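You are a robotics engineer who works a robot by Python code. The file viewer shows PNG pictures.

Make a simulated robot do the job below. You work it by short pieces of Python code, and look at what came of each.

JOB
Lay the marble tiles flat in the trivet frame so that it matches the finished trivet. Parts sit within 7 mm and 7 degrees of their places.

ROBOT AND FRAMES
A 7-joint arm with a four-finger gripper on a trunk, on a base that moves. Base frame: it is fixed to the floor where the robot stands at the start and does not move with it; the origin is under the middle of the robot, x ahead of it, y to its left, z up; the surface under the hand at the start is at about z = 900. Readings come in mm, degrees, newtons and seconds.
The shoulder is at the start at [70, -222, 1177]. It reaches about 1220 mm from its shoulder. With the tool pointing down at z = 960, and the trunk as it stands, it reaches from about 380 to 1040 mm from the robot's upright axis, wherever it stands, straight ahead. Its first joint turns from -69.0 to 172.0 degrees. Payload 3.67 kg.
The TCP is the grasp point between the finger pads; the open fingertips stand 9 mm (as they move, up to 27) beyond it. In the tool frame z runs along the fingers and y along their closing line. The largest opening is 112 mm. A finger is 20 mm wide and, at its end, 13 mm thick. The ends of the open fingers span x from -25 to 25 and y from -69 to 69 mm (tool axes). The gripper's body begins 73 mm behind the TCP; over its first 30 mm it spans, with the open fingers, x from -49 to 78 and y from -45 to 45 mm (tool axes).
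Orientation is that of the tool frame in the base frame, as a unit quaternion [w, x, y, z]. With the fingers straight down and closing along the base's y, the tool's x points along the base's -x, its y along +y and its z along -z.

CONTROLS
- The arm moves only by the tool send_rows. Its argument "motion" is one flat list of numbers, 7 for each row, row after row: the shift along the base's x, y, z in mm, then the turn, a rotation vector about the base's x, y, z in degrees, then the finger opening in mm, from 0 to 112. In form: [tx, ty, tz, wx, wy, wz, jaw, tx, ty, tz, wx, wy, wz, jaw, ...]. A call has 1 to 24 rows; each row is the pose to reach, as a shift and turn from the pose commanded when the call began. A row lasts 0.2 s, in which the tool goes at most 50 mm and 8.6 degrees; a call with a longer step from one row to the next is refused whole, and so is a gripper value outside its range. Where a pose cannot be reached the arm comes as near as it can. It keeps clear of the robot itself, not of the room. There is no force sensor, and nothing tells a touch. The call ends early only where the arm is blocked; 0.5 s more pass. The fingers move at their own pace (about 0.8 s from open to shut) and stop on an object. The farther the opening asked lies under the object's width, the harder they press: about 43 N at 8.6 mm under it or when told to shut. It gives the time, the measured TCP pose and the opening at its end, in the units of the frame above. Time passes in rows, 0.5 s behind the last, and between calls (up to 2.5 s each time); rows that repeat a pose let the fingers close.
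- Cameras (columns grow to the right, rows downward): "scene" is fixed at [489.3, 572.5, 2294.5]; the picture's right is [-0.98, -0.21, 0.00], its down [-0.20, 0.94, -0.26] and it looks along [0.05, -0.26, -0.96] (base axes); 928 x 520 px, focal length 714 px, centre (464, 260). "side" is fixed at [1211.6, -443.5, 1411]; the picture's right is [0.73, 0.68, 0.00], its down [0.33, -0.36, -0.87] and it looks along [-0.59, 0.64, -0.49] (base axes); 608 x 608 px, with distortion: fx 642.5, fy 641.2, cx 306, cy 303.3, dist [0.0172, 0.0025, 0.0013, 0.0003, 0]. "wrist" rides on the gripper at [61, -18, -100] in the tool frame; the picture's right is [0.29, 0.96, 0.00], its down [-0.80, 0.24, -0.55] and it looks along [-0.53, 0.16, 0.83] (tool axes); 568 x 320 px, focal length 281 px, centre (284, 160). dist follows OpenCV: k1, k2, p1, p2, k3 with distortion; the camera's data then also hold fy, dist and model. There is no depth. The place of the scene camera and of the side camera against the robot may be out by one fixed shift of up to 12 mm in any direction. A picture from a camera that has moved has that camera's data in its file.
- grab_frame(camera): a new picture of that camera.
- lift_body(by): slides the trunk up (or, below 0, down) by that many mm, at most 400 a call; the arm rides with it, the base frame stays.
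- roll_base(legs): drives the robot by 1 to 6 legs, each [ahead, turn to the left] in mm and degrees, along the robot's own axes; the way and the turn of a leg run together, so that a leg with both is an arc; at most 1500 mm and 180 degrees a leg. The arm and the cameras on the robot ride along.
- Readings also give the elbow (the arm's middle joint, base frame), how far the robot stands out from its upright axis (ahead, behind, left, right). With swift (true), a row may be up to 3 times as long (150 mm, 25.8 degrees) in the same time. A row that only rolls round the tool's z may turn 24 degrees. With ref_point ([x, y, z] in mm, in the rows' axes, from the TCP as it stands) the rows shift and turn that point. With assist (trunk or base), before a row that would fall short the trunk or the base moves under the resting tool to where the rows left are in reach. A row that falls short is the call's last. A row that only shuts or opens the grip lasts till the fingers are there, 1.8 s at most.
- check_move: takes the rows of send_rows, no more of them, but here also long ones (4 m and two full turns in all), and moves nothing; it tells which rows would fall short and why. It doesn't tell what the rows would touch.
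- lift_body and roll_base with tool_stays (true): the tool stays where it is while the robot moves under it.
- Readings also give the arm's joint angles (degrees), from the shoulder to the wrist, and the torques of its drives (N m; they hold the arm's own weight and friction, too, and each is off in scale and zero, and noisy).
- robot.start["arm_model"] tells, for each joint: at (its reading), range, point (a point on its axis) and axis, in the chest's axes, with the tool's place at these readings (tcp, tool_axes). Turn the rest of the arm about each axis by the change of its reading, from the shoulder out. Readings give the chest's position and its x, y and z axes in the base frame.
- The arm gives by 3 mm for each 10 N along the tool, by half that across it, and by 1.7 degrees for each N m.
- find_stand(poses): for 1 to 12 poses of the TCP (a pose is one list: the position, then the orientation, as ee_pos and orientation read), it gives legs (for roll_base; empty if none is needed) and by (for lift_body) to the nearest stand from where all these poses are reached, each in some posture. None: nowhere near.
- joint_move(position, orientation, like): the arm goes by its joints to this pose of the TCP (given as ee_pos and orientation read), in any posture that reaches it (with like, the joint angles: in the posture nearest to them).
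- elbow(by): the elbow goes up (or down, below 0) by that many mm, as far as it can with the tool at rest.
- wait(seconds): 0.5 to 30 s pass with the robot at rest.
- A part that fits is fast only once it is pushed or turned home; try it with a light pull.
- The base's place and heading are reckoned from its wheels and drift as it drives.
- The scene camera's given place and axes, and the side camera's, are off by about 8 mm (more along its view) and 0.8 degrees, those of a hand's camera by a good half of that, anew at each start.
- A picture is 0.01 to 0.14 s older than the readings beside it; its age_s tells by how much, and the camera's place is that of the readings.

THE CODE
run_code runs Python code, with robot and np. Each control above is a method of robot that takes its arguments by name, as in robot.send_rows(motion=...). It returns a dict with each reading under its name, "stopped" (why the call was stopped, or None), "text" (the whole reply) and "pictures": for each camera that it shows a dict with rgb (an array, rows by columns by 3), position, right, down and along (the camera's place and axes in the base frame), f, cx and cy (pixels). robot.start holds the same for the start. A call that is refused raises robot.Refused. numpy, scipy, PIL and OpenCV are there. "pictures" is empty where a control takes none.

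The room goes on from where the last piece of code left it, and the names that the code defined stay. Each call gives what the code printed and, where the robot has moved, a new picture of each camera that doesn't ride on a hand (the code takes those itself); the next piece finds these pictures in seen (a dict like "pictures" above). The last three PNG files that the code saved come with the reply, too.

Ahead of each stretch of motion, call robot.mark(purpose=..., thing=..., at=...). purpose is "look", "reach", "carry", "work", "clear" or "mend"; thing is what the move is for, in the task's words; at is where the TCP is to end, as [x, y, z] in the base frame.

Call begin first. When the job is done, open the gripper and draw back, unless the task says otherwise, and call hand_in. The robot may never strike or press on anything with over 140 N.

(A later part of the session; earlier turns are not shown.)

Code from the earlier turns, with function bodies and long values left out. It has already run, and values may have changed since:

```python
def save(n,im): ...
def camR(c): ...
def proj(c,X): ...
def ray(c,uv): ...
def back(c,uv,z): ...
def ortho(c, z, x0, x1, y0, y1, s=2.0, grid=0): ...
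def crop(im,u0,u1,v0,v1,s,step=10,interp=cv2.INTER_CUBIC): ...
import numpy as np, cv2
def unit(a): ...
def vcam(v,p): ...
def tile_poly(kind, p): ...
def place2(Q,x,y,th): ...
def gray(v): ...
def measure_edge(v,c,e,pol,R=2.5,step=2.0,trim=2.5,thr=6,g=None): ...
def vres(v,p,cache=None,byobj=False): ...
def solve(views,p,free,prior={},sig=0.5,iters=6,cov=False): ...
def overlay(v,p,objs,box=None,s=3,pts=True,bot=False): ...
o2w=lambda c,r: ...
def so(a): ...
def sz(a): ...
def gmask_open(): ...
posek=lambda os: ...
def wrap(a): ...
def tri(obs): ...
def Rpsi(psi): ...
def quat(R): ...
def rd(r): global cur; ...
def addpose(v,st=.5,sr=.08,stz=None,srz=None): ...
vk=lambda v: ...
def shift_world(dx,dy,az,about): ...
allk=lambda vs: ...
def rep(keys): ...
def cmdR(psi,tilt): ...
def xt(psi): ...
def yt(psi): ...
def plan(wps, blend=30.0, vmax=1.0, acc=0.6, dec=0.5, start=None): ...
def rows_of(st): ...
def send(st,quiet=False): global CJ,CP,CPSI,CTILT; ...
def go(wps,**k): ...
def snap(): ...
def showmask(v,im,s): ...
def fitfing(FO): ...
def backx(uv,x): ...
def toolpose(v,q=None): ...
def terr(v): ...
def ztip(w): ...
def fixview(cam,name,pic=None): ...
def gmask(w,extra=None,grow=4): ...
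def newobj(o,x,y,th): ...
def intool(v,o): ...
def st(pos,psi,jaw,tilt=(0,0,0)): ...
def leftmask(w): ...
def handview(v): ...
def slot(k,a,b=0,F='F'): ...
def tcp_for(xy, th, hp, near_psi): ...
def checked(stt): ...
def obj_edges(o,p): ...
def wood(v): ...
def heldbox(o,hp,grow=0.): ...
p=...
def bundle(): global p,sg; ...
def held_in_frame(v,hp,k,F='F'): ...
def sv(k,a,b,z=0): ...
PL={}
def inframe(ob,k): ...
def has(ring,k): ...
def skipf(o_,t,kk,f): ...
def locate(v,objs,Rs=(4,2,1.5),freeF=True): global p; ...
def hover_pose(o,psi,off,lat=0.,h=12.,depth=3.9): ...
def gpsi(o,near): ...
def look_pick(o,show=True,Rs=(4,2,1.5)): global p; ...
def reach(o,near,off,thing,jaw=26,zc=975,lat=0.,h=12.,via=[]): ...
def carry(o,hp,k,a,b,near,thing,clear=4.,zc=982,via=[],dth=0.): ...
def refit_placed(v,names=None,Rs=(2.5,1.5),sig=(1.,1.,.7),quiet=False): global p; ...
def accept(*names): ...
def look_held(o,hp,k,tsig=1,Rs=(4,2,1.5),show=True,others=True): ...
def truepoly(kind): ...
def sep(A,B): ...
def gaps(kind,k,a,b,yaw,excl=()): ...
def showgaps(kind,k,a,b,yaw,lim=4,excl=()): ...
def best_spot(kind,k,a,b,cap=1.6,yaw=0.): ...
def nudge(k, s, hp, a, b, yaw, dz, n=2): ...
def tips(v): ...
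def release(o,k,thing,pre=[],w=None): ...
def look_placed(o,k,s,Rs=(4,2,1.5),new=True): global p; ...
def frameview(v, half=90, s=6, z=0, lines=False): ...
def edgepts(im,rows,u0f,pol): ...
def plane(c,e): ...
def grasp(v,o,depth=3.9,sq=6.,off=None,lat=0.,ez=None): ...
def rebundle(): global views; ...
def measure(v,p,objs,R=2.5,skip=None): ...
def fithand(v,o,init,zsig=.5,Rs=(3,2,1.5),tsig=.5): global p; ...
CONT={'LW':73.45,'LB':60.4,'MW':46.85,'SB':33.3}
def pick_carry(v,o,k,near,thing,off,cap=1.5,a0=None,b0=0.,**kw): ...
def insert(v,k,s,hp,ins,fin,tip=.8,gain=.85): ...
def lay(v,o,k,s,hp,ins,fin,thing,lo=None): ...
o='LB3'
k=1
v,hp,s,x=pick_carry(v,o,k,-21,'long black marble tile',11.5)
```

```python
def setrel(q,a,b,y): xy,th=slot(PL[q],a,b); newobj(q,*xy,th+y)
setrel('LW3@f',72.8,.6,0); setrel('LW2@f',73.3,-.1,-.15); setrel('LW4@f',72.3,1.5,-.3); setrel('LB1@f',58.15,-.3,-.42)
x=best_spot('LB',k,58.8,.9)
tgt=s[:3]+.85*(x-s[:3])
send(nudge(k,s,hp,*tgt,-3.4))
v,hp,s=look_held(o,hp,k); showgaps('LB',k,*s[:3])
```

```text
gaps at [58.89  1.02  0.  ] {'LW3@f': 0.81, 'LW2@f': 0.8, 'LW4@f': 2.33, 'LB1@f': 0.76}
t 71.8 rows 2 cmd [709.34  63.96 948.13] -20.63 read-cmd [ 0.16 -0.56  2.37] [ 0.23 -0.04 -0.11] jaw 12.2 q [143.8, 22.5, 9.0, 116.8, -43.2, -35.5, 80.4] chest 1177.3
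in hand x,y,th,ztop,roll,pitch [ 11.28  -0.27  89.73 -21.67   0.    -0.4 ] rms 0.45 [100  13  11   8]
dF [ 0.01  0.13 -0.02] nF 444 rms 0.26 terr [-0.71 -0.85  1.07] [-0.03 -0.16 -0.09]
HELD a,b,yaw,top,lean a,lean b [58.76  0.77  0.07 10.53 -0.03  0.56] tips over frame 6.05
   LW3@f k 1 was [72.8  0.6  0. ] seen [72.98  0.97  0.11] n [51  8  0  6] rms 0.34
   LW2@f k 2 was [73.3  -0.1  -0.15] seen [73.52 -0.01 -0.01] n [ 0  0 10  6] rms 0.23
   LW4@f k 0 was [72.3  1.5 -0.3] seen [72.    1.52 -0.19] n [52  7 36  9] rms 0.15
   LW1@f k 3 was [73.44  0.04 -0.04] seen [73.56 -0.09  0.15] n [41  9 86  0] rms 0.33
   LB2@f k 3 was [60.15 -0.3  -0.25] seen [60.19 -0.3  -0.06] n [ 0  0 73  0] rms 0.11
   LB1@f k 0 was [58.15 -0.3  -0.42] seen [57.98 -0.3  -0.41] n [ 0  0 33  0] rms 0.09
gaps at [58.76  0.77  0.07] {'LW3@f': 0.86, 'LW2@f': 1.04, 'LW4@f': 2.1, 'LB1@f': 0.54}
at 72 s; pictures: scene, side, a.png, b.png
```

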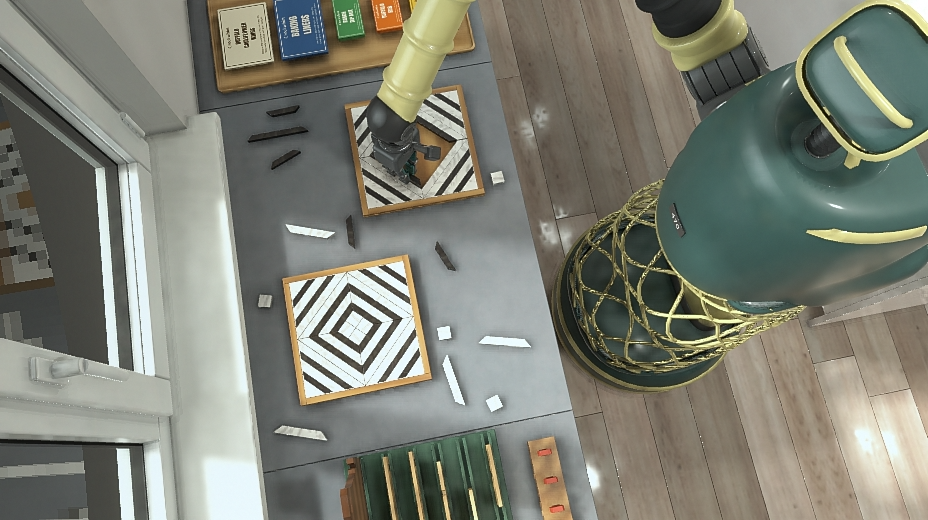

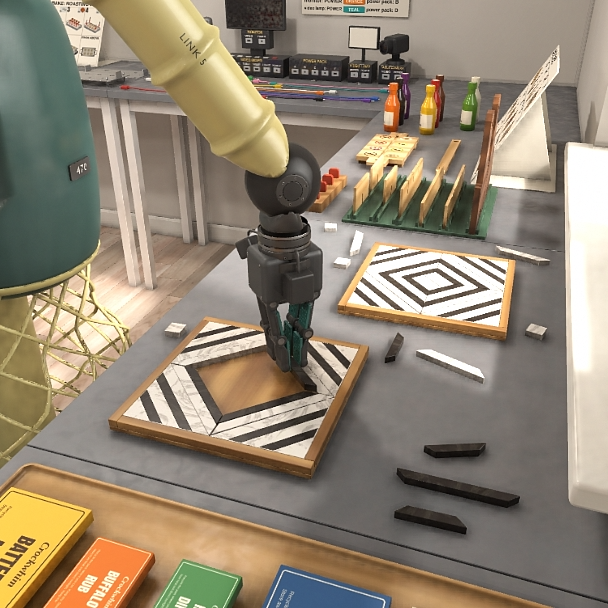

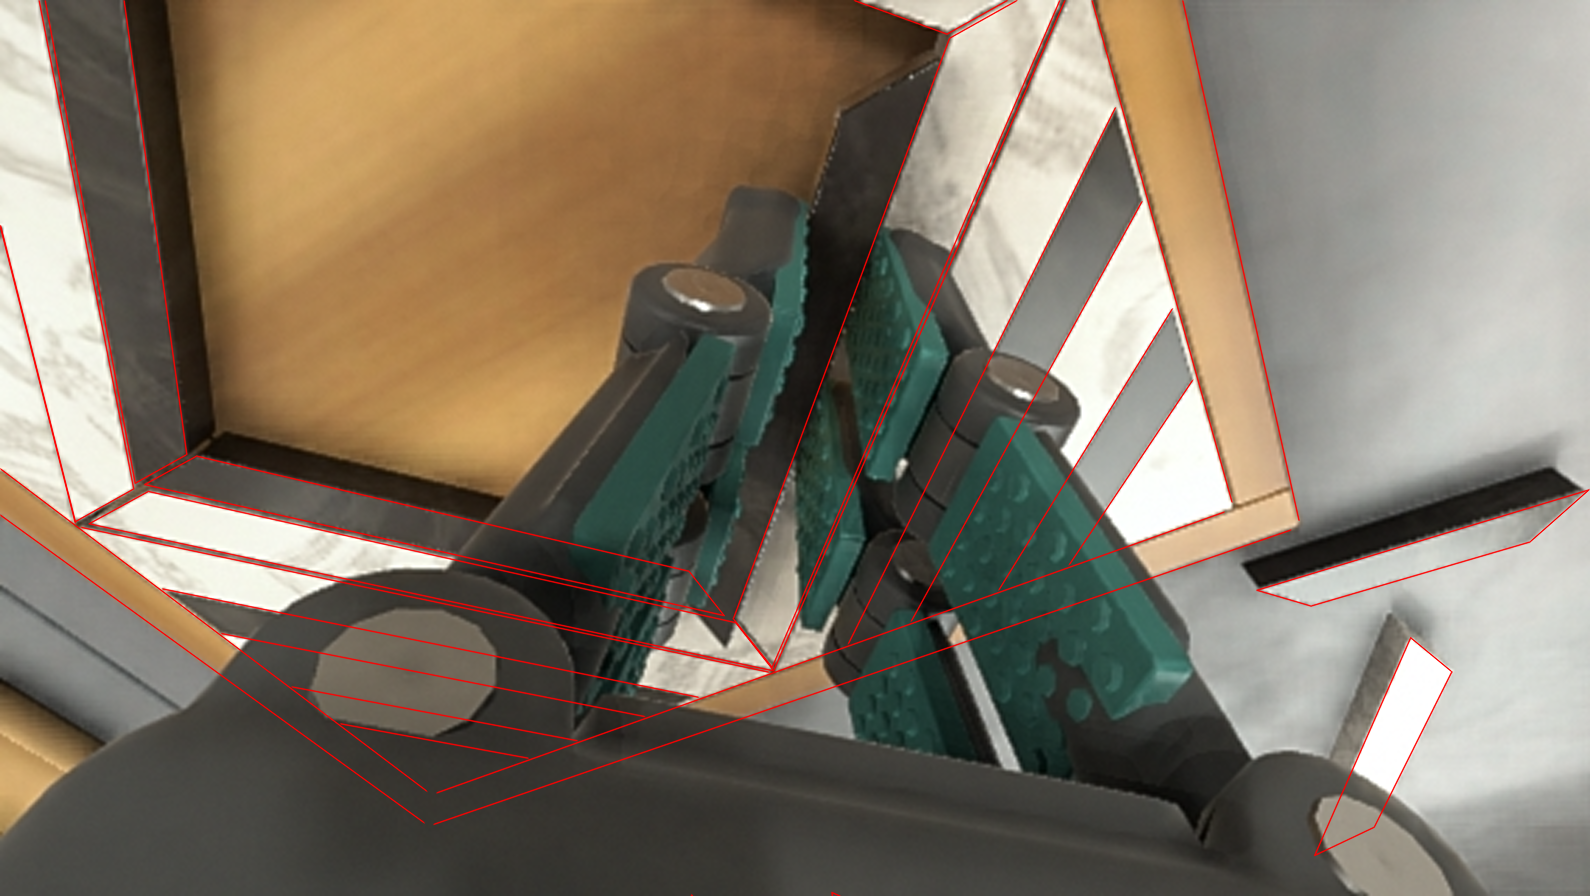

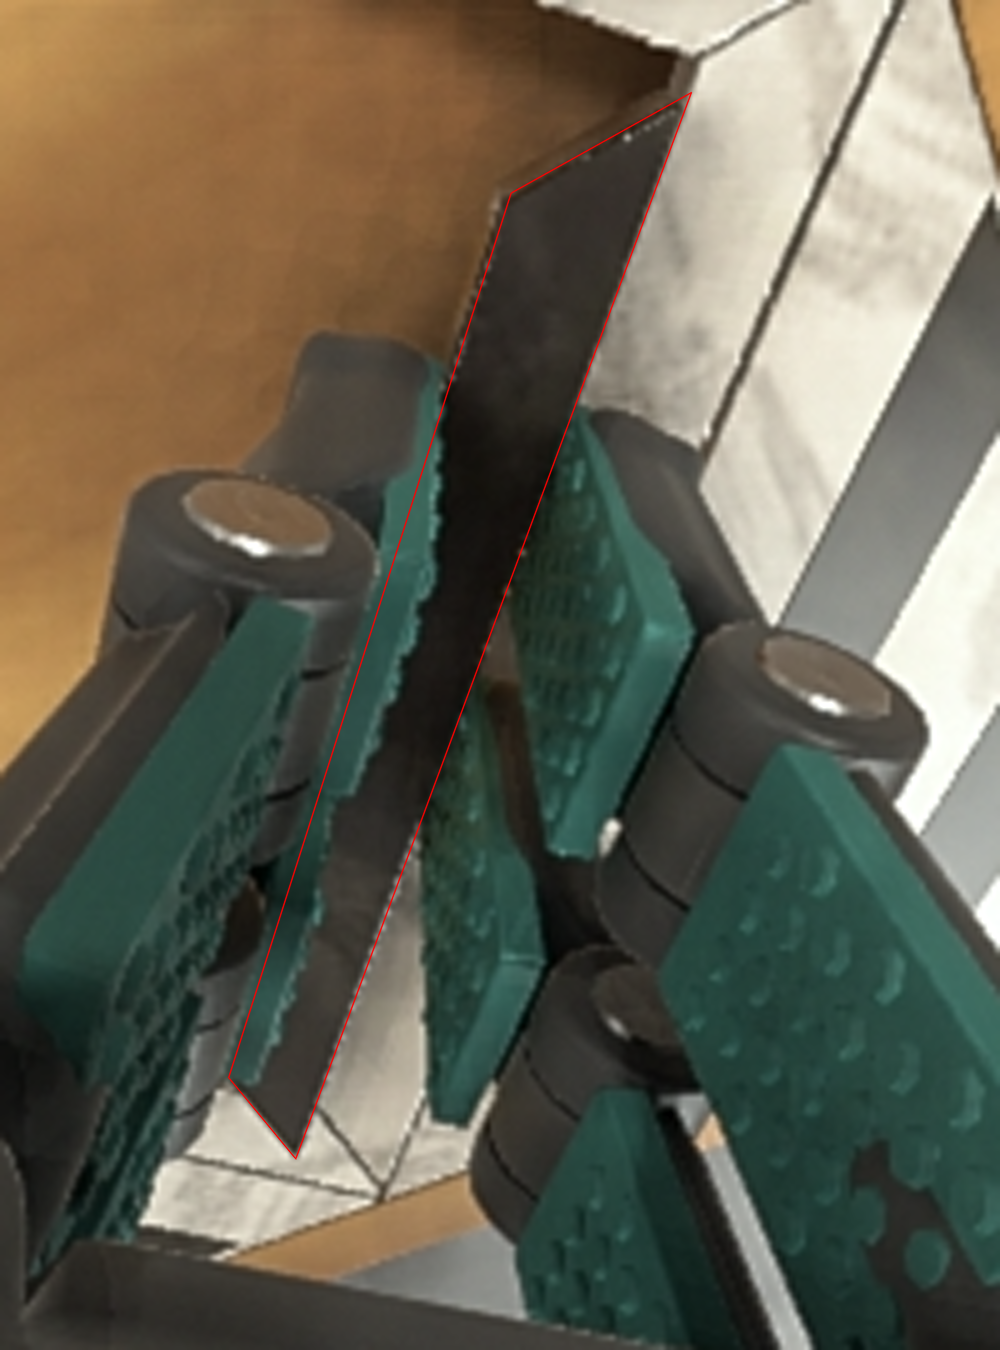

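```python
def insert(v,k,s,hp,ins,fin,tip=.8,gain=.85):
    dz=-(tips(v)-tip); bot=s[3]-p['t']
    ins=np.array(s[:3])+gain*(np.array(ins)-s[:3])
    r0=nudge(k,s,hp,*ins,-max(bot-1.8,0.3),n=1) if bot>2 or np.abs(ins-s[:3]).max()>.3 else []
    r1=nudge(k,s,hp,*ins,-min(bot+3.,-dz),n=1); r2=nudge(k,s,hp,*fin,dz,n=1)[0]
    n=max(1,int(np.ceil(np.linalg.norm((r2-r1[0])[:2])/2.)))
    return r0+r1+[r1[0]+(r2-r1[0])*(i+1)/n for i in range(n)]
send(insert(v,k,s,hp,(59.0,1.3,0),(61.4,-1.5,0)))
v,hp,s=look_held(o,hp,k); showgaps('LB',k,*s[:3])
```

```text
t 72.8 rows 4 cmd [712.41  65.62 942.89] -20.69 read-cmd [-1.61 -0.62  1.01] [ 0.   0.  -0.4] jaw 12.2 q [143.2, 22.3, 9.0, 116.3, -43.0, -35.3, 80.4] chest 1177.3
in hand x,y,th,ztop,roll,pitch [ 11.39  -0.31  89.77 -21.62   0.    -0.02] rms 0.52 [103   9  13   4]
dF [ 0.19  0.14 -0.01] nF 439 rms 0.27 terr [-2.04 -1.11  1.8 ] [-0.13 -0.01 -0.34]
HELD a,b,yaw,top,lean a,lean b [60.53 -0.43 -0.21  6.05  0.12  0.08] tips over frame 1.54
   LW3@f k 1 was [72.8  0.6  0. ] seen [73.29  0.81  0.01] n [54  5  0  5] rms 0.38
   LW4@f k 0 was [72.3  1.5 -0.3] seen [71.93  1.5  -0.17] n [54  6 37  9] rms 0.18
   LW1@f k 3 was [73.44  0.04 -0.04] seen [73.61  0.08 -0.03] n [24  9 81  0] rms 0.41
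   LB2@f k 3 was [60.15 -0.3  -0.25] seen [60.22 -0.3  -0.04] n [ 0  0 75  0] rms 0.1
   LB1@f k 0 was [58.15 -0.3  -0.42] seen [57.95 -0.3  -0.41] n [ 0  0 35  0] rms 0.09
gaps at [60.53 -0.43 -0.21] {'LW3@f': -1.07, 'LW2@f': 2.27, 'LW4@f': 0.87, 'LB1@f': 0.79}
at 73 s; pictures: scene, side, a.png, b.png
```

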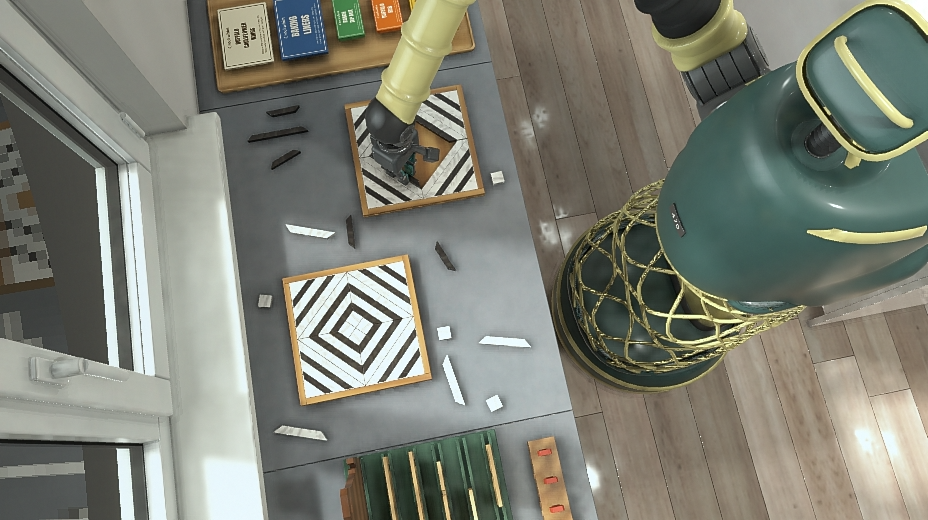

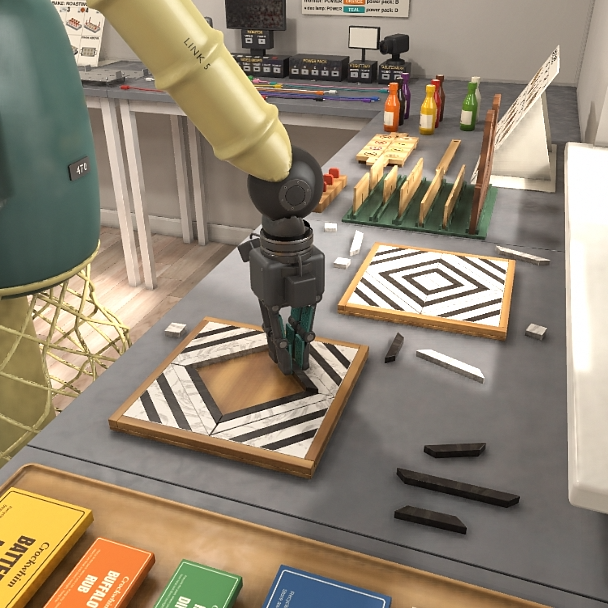

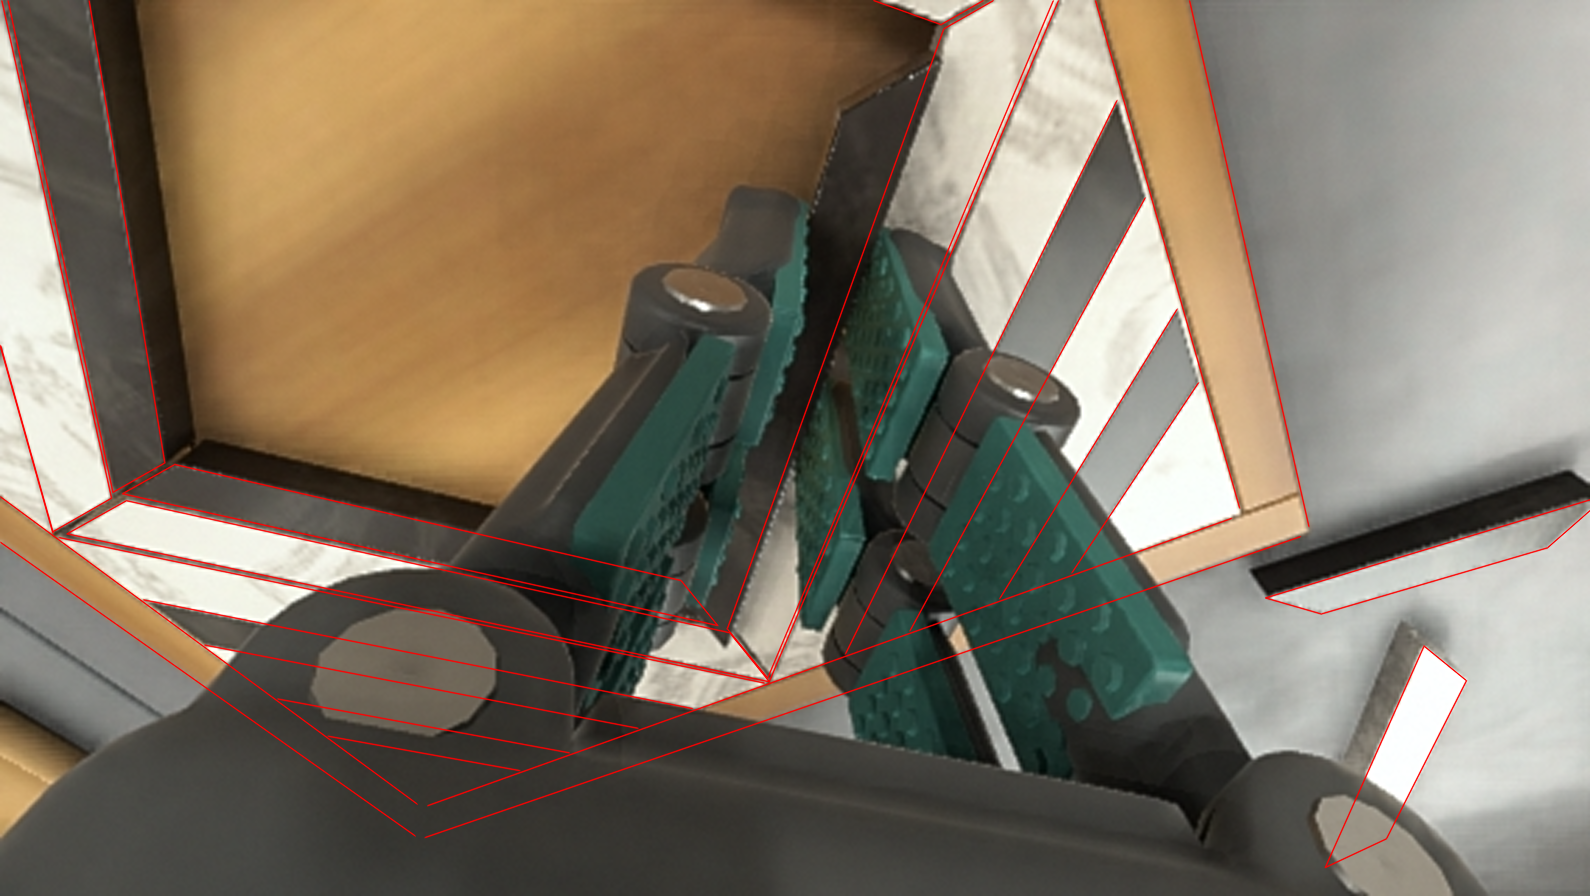

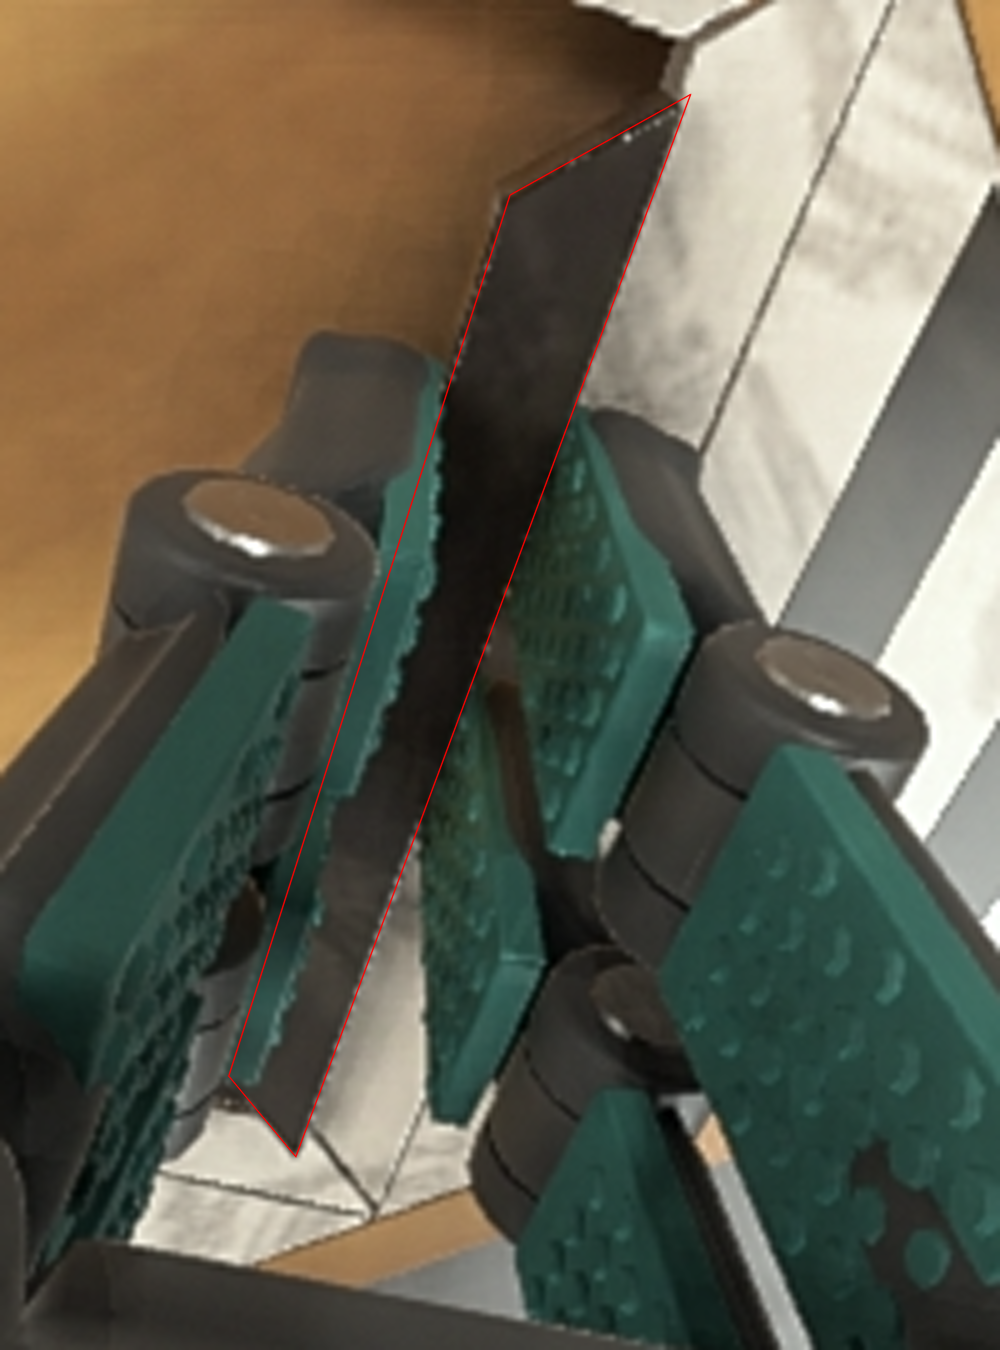

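```python
def letgo(o,k,s,thing,pre=[]):
    release(o,k,thing,pre=pre)
    v=look_placed(o,k,s); save('c.png',overlay(v,p,['F']+list(PL),None,2.2,pts=False))
    if np.abs(inframe(o+'@f',k)-s[:3]).max()>2.2: raise RuntimeError('moved on release')
    return v
v=letgo(o,k,s,'long black marble tile'); accept('LW3@f','LW4@f')
o='LB4'; reach(o,24,11.5,'long black marble tile',jaw=24)
v=look_pick(o); print(cur['elbow'])
```

```text
t 74.1 rows 3 cmd [712.41  65.62 954.89] -20.69 read-cmd [1.79 1.38 1.61] [-0.11  0.02 -0.04] jaw 25.7 q [144.1, 22.5, 9.3, 116.1, -42.3, -36.6, 79.6] chest 1177.2
dF [-0.03 -0.09 -0.  ] nF 461 rms 0.26 terr [-0.37  0.42  1.28] [-0.11 -0.04 -0.  ]
   LB3@f k 1 was [60.53 -0.43 -0.21] seen [60.9  -0.53  0.96] n [ 0  9 32  0] rms 0.31
   LW3@f k 1 was [72.8  0.6  0. ] seen [73.65  1.19  0.07] n [ 71   0 107   8] rms 0.31
   LW4@f k 0 was [72.3  1.5 -0.3] seen [72.05  1.39 -0.29] n [57  8 43  9] rms 0.15
   LW1@f k 3 was [73.44  0.04 -0.04] seen [73.65 -0.18  0.16] n [47  9 79  0] rms 0.34
   LB2@f k 3 was [60.15 -0.3  -0.25] seen [60.26 -0.3  -0.1 ] n [ 0  0 68  0] rms 0.11
   LB1@f k 0 was [58.15 -0.3  -0.42] seen [57.97 -0.3  -0.41] n [ 0  0 32  0] rms 0.07
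gaps at [60.9  -0.53  0.96] {'LW3@f': -2.27, 'LW2@f': 2.26, 'LW4@f': 1.06, 'LB1@f': 1.67}
t 76.4 rows 9 cmd [975.67  27.53 942.34] 24.48 read-cmd [ 0.43  0.17 -1.44] [-0.25  0.06 -0.35] jaw 24.4 q [123.2, 35.1, 24.5, 76.3, -47.5, -59.6, 17.2] chest 1175.7
LB4 moved [-0.91  0.14  0.16] n 194 rms 0.3 0.32 in tool [-10.82   0.79  33.53] yaw err 0.38 terr [-0.03 -0.28 -0.02] [-0.31 -0.09 -0.22] sd z 0.09
[640.5, -230.8, 1385.1]
at 76 s; pictures: scene, side, b.png, c.png, a.png
```

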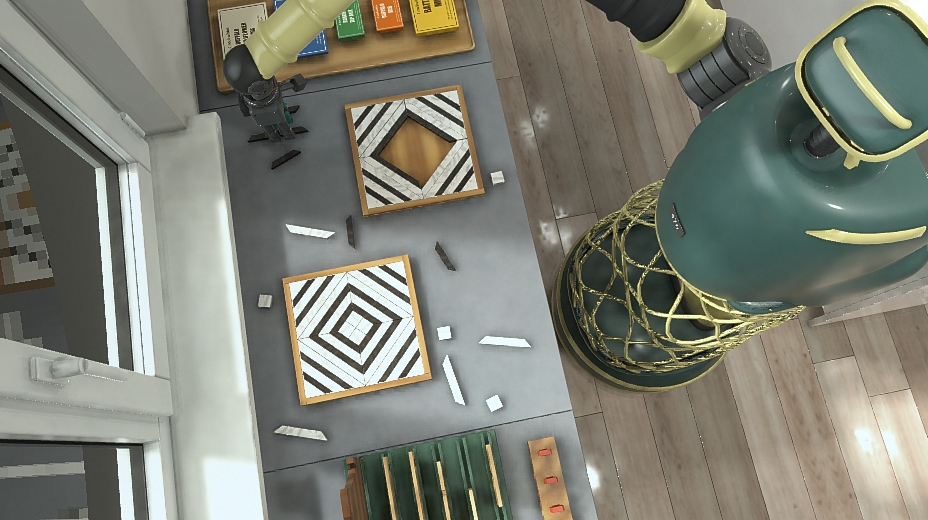

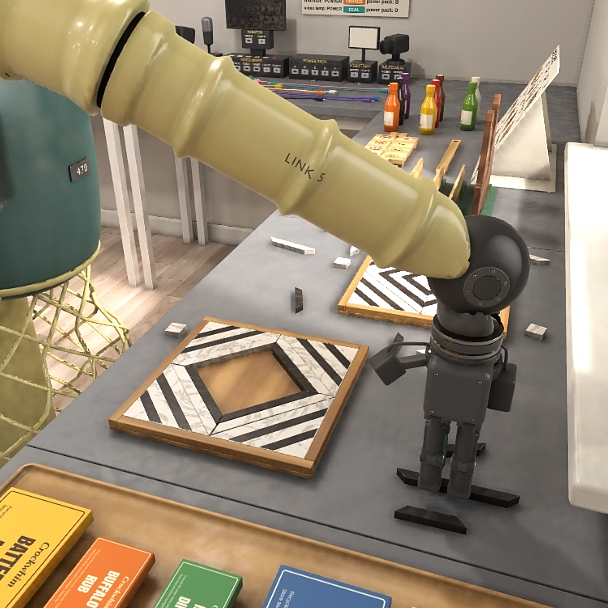

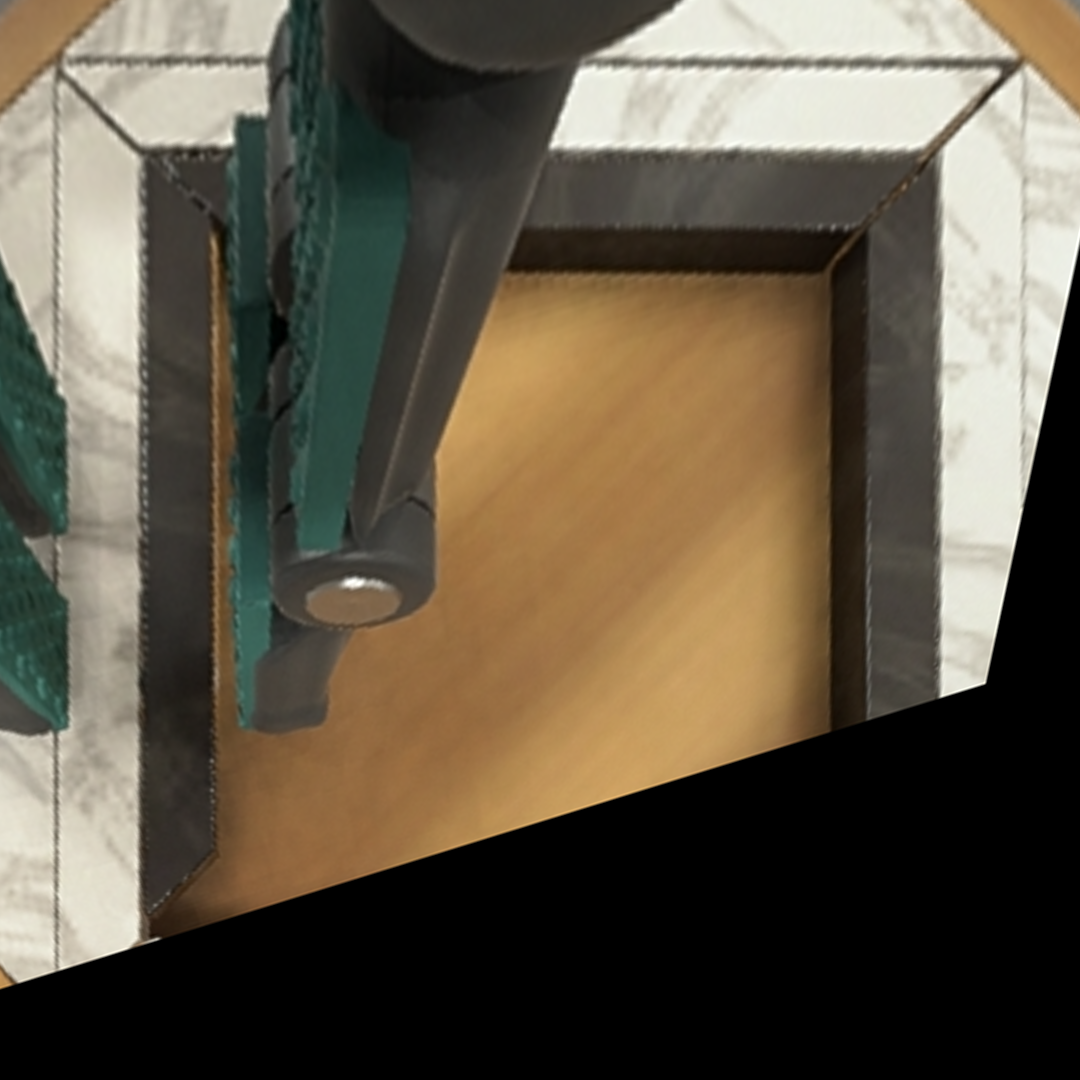

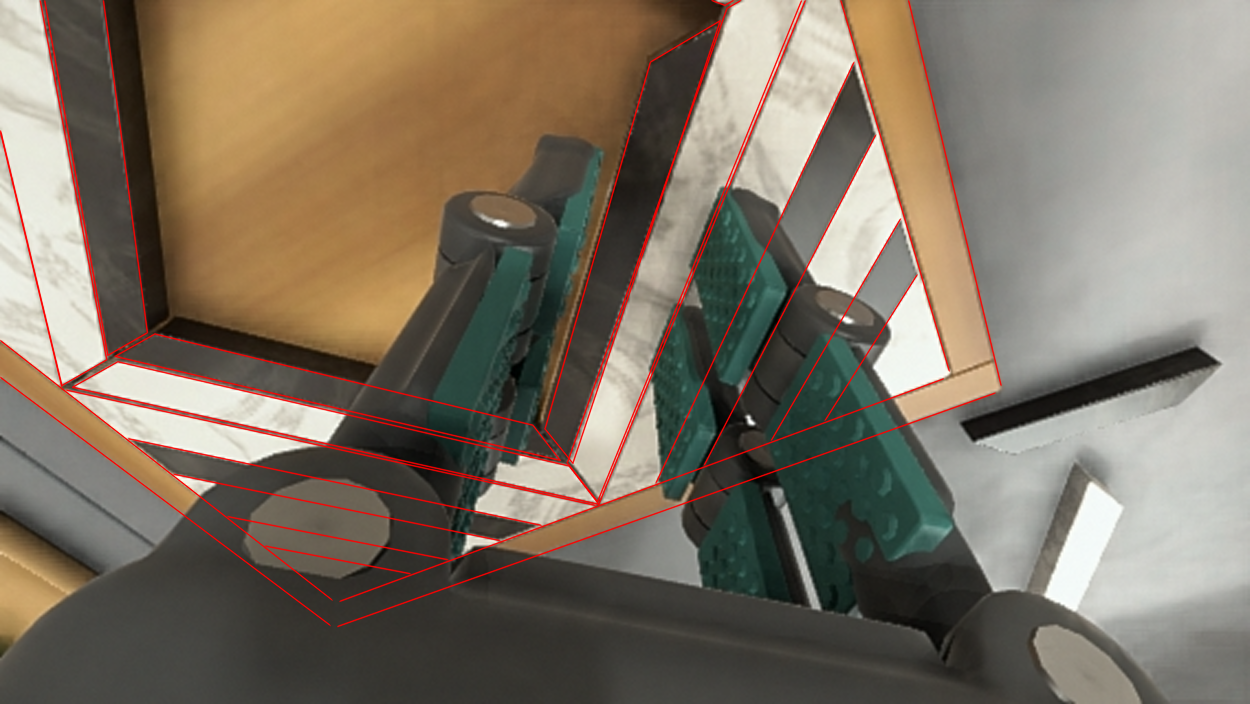

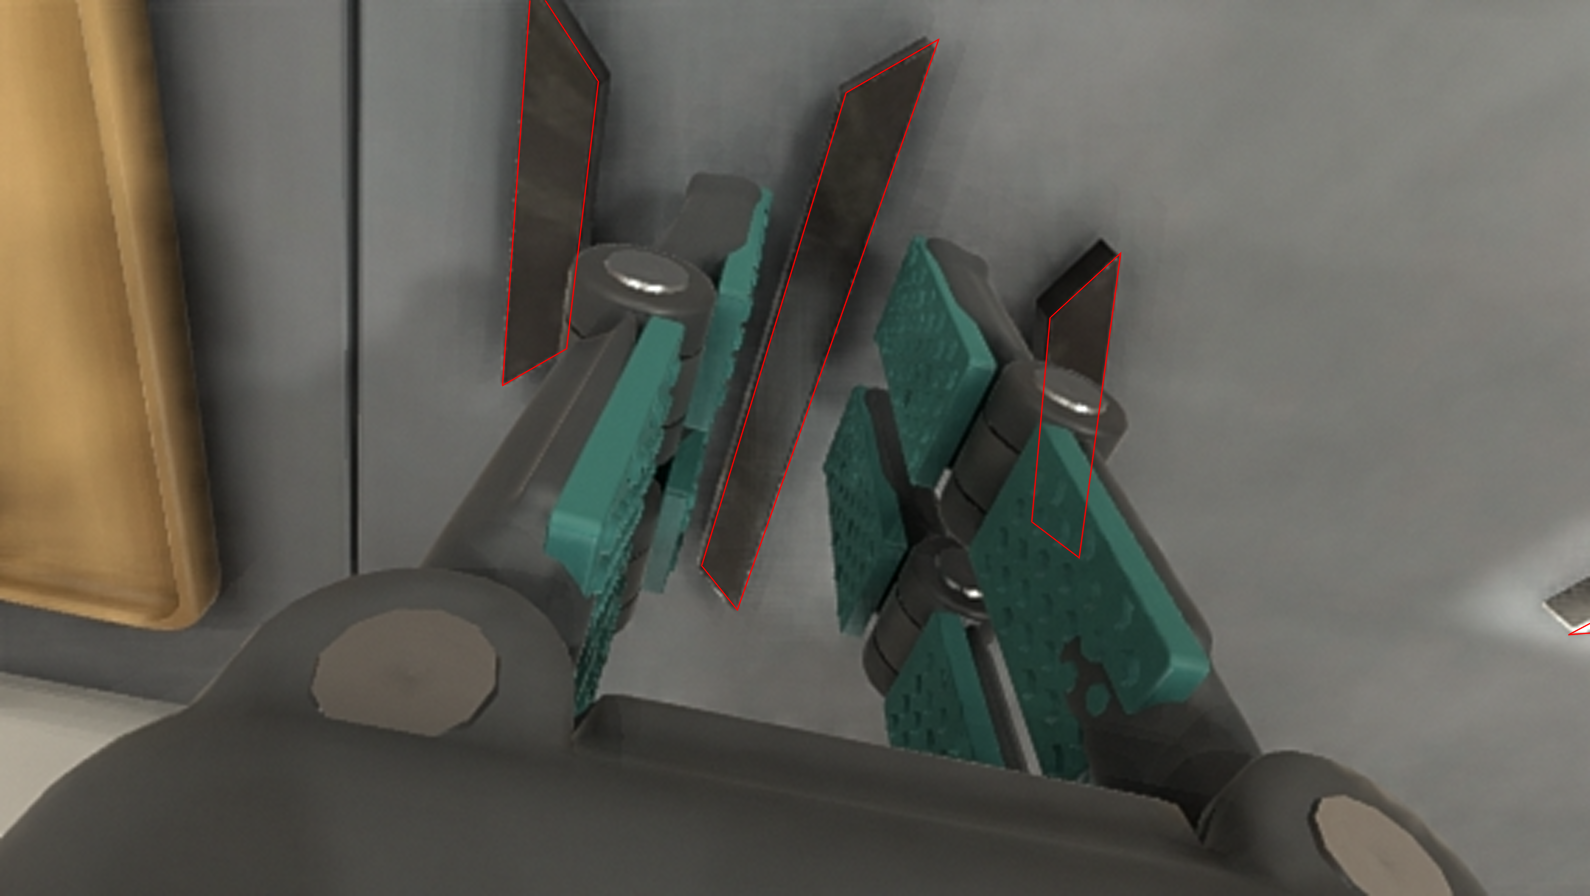

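```python
setrel('LB3@f',60.3,-.7,-.1); setrel('LW3@f',73.5,1.0,0); setrel('LW4@f',72.15,1.45,-.3)
k=2; v,hp,s,x=pick_carry(v,o,k,69,'long black marble tile',11.5)
```

```text
gaps at [59.02 -0.6  -0.15] {'LW3@f': 1.58, 'LW2@f': 1.18, 'LW1@f': 2.69, 'LB2@f': 1.22, 'LB3@f': 1.23}
t 77.7 rows 4 cmd [974.72  27.97 930.41] 24.86 read-cmd [ 2.08 -0.17  1.69] [-0.22 -0.05 -0.15] jaw 11.9 q [122.5, 35.0, 24.4, 76.5, -47.5, -58.8, 16.9] chest 1175.7
t 80.6 rows 12 cmd [639.76  14.96 951.53] 68.96 read-cmd [-0.06 -0.06 -0.03] [ 0.09  0.06 -0.14] jaw 11.9 q [145.5, 42.6, 18.6, 128.0, -70.1, -49.0, 12.5] chest 1177.3
in hand x,y,th,ztop,roll,pitch [ 11.74  -0.15  89.88 -21.78   0.01  -0.38] rms 0.47 [107  17  16   8]
dF [0.08 0.13 0.01] nF 446 rms 0.17 terr [-0.73 -1.07  0.48] [ 0.1   0.12 -0.16]
HELD a,b,yaw,top,lean a,lean b [59.26  0.22 -0.28 13.21 -0.16  0.43] tips over frame 8.89
   LW3@f k 1 was [73.5  1.   0. ] seen [73.68  1.04 -0.06] n [45  6 34  9] rms 0.36
   LW2@f k 2 was [73.3  -0.1  -0.15] seen [72.88 -0.24 -0.14] n [52  9  0  5] rms 0.27
   LW4@f k 0 was [72.15  1.45 -0.3 ] seen [72.67  1.22 -0.06] n [57  9 86  0] rms 0.16
   LB2@f k 3 was [60.15 -0.3  -0.25] seen [60.44 -0.13  0.14] n [ 0  0 28 13] rms 0.31
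   LB1@f k 0 was [58.15 -0.3  -0.42] seen [58.24 -0.3  -0.31] n [ 0  0 73  0] rms 0.13
   LB3@f k 1 was [60.3 -0.7 -0.1] seen [60.22 -0.7  -0.04] n [ 0  0 32  0] rms 0.11
gaps at [59.26  0.22 -0.28] {'LW3@f': 2.38, 'LW2@f': 0.79, 'LW1@f': 1.89, 'LB2@f': 0.92, 'LB3@f': 1.86}
at 81 s; pictures: scene, side, a.png, b.png
```

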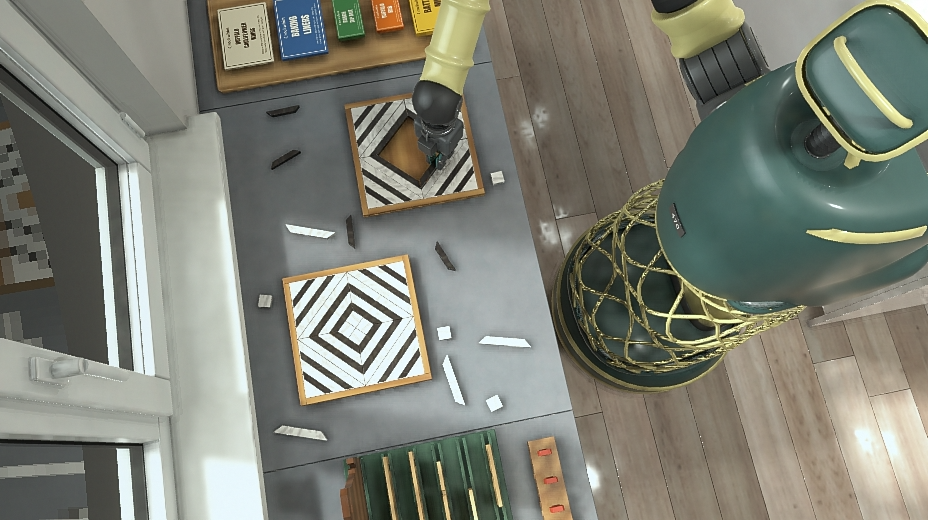

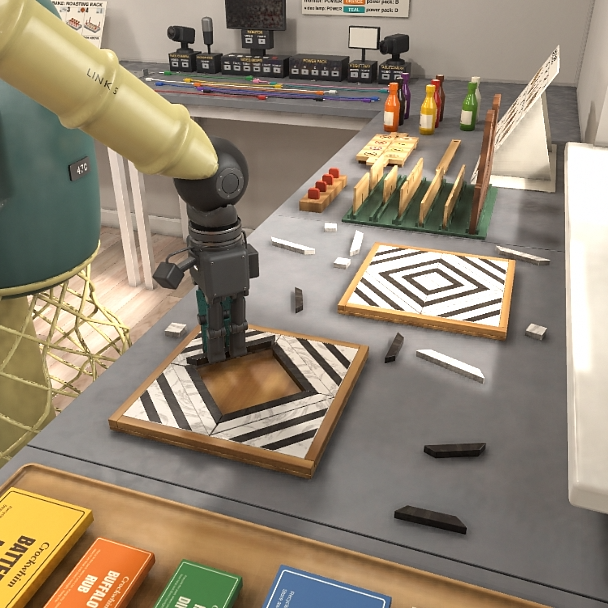

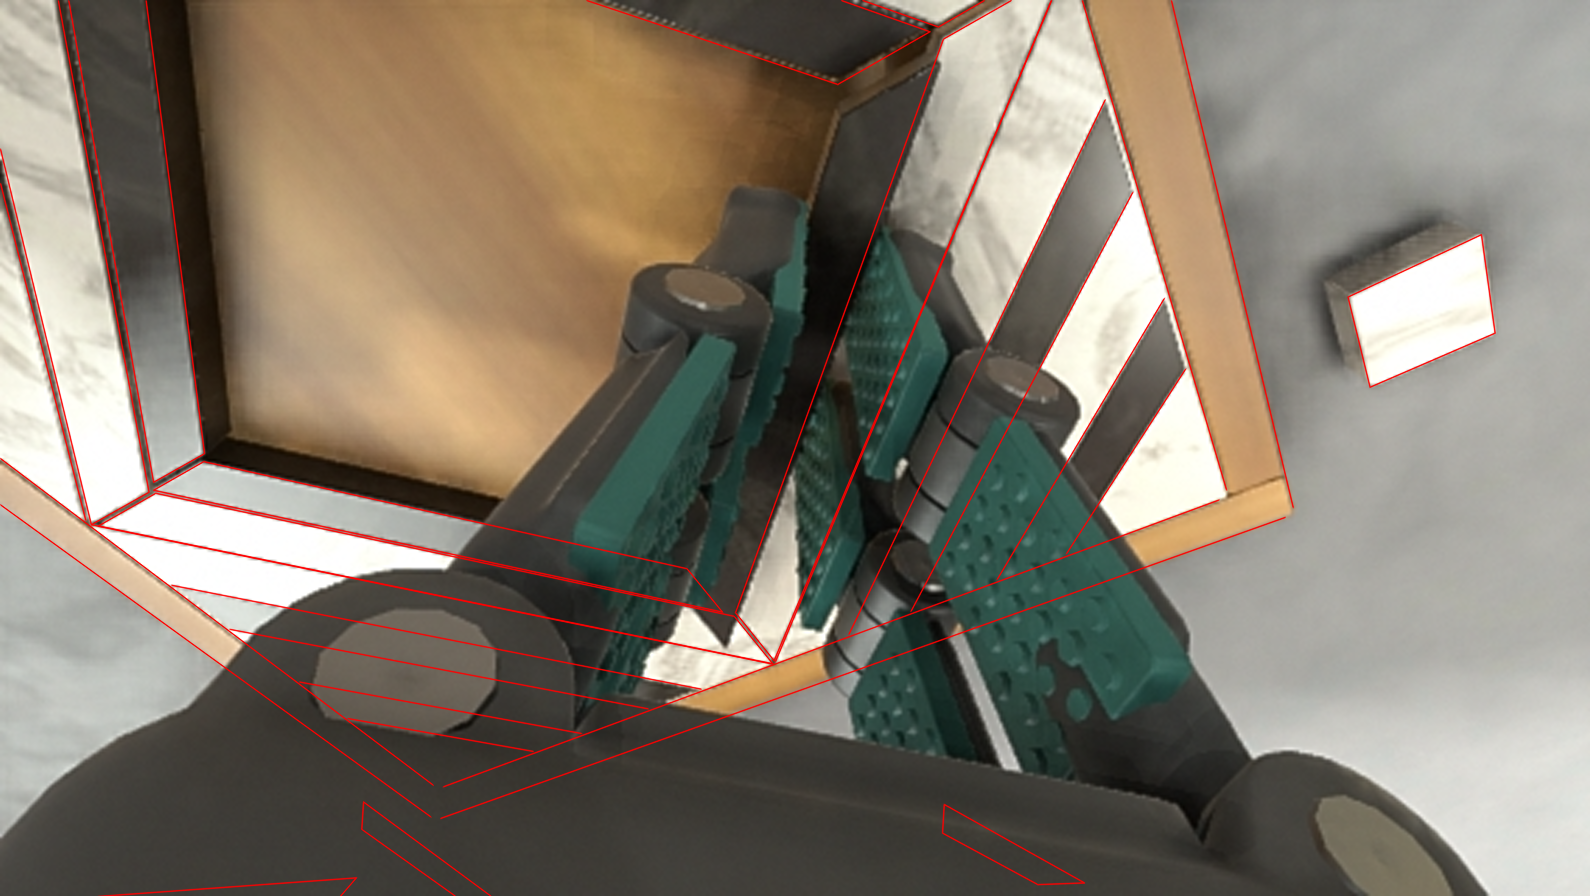

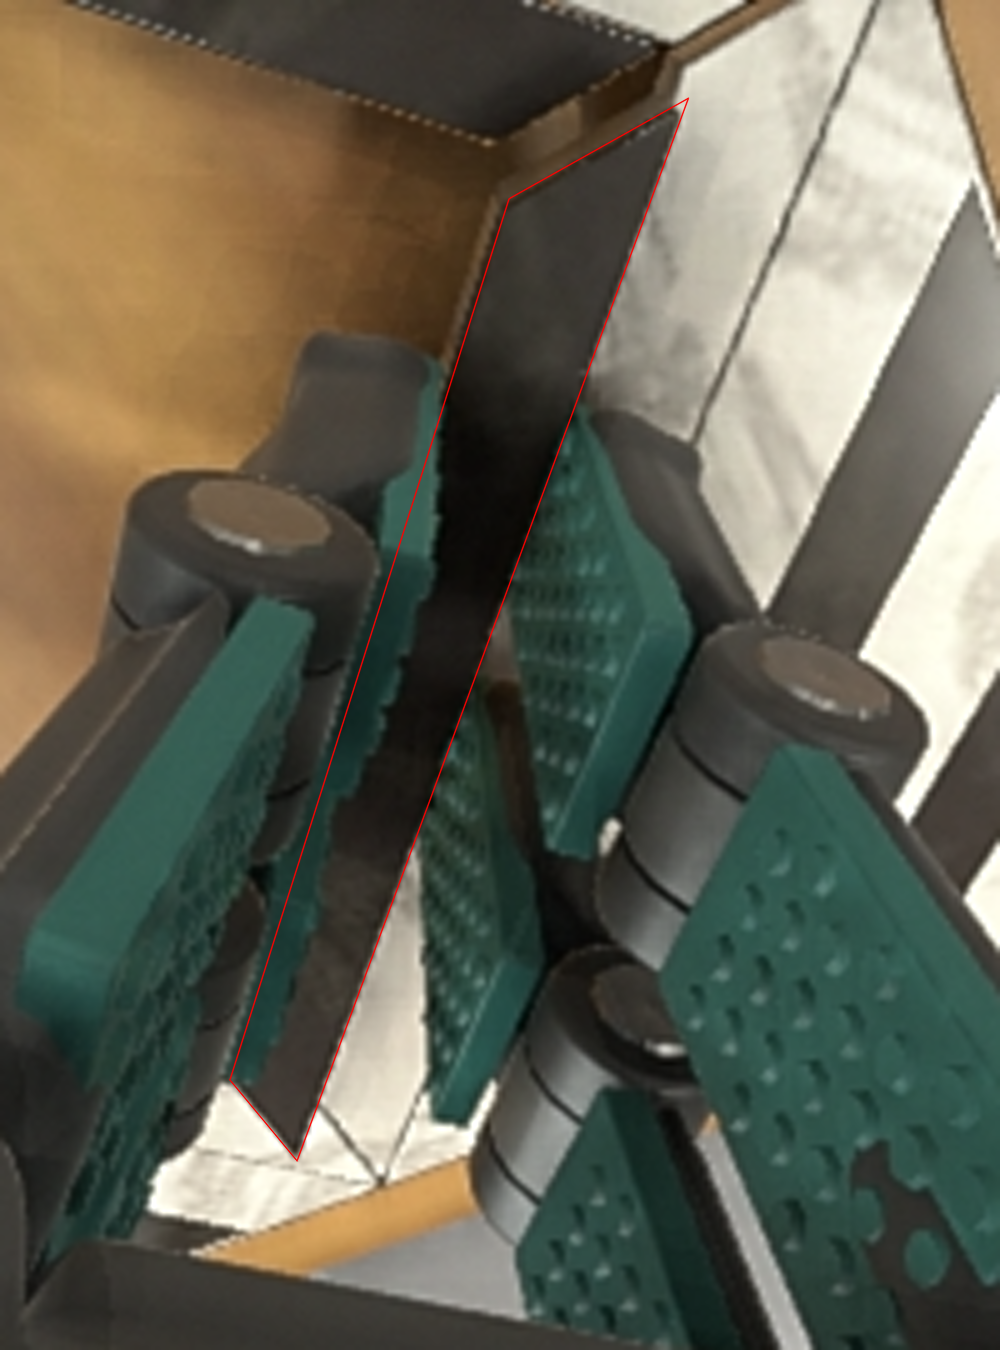

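```python
def lay(v,o,k,s,hp,ins,fin,thing,cont=None):
    global STOP
    send(insert(v,k,s,hp,ins,fin))
    v,hp2,s=look_held(o,hp,k,others=False); cont=cont or CONT[o[:2]]
    ok=s[3]<7.3 and abs(hp2[3]-hp[3])<.8 and abs(hp2[5]-hp[5])<1 and tips(v)<2.7 and abs(s[0]-cont)<2.
    if not ok: STOP=(v,hp2,s); raise RuntimeError('not seated')
    pre=[]
    if s[0]<cont-.5: pre=nudge(k,s,hp2,cont+.6,s[1],0,-max(0,tips(v)-1.5),n=1); s[0]=cont
    return letgo(o,k,s,thing,pre)
v=lay(v,o,k,s,hp,(58.85,-.3,-.15),(61.3,-.3,0),'long black marble tile')
o='MW1'; reach(o,3,0,'middle white marble tile',jaw=26)
v=look_pick(o); print(cur['elbow'])
```

```text
t 81.6 rows 4 cmd [638.1   16.15 943.45] 69.24 read-cmd [ 0.9  -0.75  1.15] [ 0.22 -0.12 -0.18] jaw 11.9 q [144.9, 42.2, 18.3, 128.2, -71.0, -47.9, 13.1] chest 1177.4
in hand x,y,th,ztop,roll,pitch [ 11.66  -0.18  89.89 -21.67   0.01  -0.19] rms 0.43 [108  16  12   8]
dF [0.02 0.12 0.01] nF 434 rms 0.19 terr [-0.28 -1.65  1.56] [ 0.22 -0.06 -0.26]
HELD a,b,yaw,top,lean a,lean b [60.57  0.09 -0.08  6.35 -0.03  0.41] tips over frame 1.88
t 82.9 rows 3 cmd [638.1   16.15 955.45] 69.24 read-cmd [ 1.   -0.25  0.15] [ 0.16 -0.03 -0.18] jaw 25.3 q [146.1, 42.3, 18.4, 128.2, -69.7, -48.8, 12.2] chest 1177.3
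dF [-0.    0.06 -0.  ] nF 454 rms 0.21 terr [-1.13 -1.39  0.85] [ 0.23 -0.04 -0.25]
   LB4@f k 2 was [60.57  0.09 -0.08] seen [60.4   0.09  0.23] n [ 0  0 41  0] rms 0.19
   LW3@f k 1 was [73.5  1.   0. ] seen [73.59  0.92  0.11] n [51  8 40  9] rms 0.38
   LW2@f k 2 was [73.3  -0.1  -0.15] seen [73.57  0.13 -0.09] n [ 69   6 103   8] rms 0.48
   LW4@f k 0 was [72.15  1.45 -0.3 ] seen [72.56  1.18 -0.12] n [62  9 82  0] rms 0.16
   LB2@f k 3 was [60.15 -0.3  -0.25] seen [60.56 -0.3  -0.13] n [ 0  0 28  0] rms 0.23
   LB1@f k 0 was [58.15 -0.3  -0.42] seen [58.15 -0.3  -0.35] n [ 0  0 70  0] rms 0.12
   LB3@f k 1 was [60.3 -0.7 -0.1] seen [60.21 -0.7  -0.06] n [ 0  0 29  0] rms 0.09
gaps at [60.4   0.09  0.23] {'LW3@f': 2.3, 'LW2@f': -0.63, 'LW1@f': 1.97, 'LB2@f': 1.38, 'LB3@f': 2.93}
t 85.7 rows 11 cmd [860.72 225.54 942.64] 3.14 read-cmd [2.58 0.66 1.26] [-0.    0.11  0.18] jaw 25.3 q [123.9, 19.4, 26.8, 83.0, -41.8, -54.0, 53.1] chest 1175.9
MW1 moved [ 0.7   0.28 -0.17] n 145 rms 0.25 0.22 in tool [ 1.08 -1.03 35.  ] yaw err -0.39 terr [1.81 1.22 1.12] [-0.08  0.15  0.22] sd z 0.07
[618.8, -96.0, 1422.1]
at 86 s; pictures: scene, side, b.png, c.png, a.png
```

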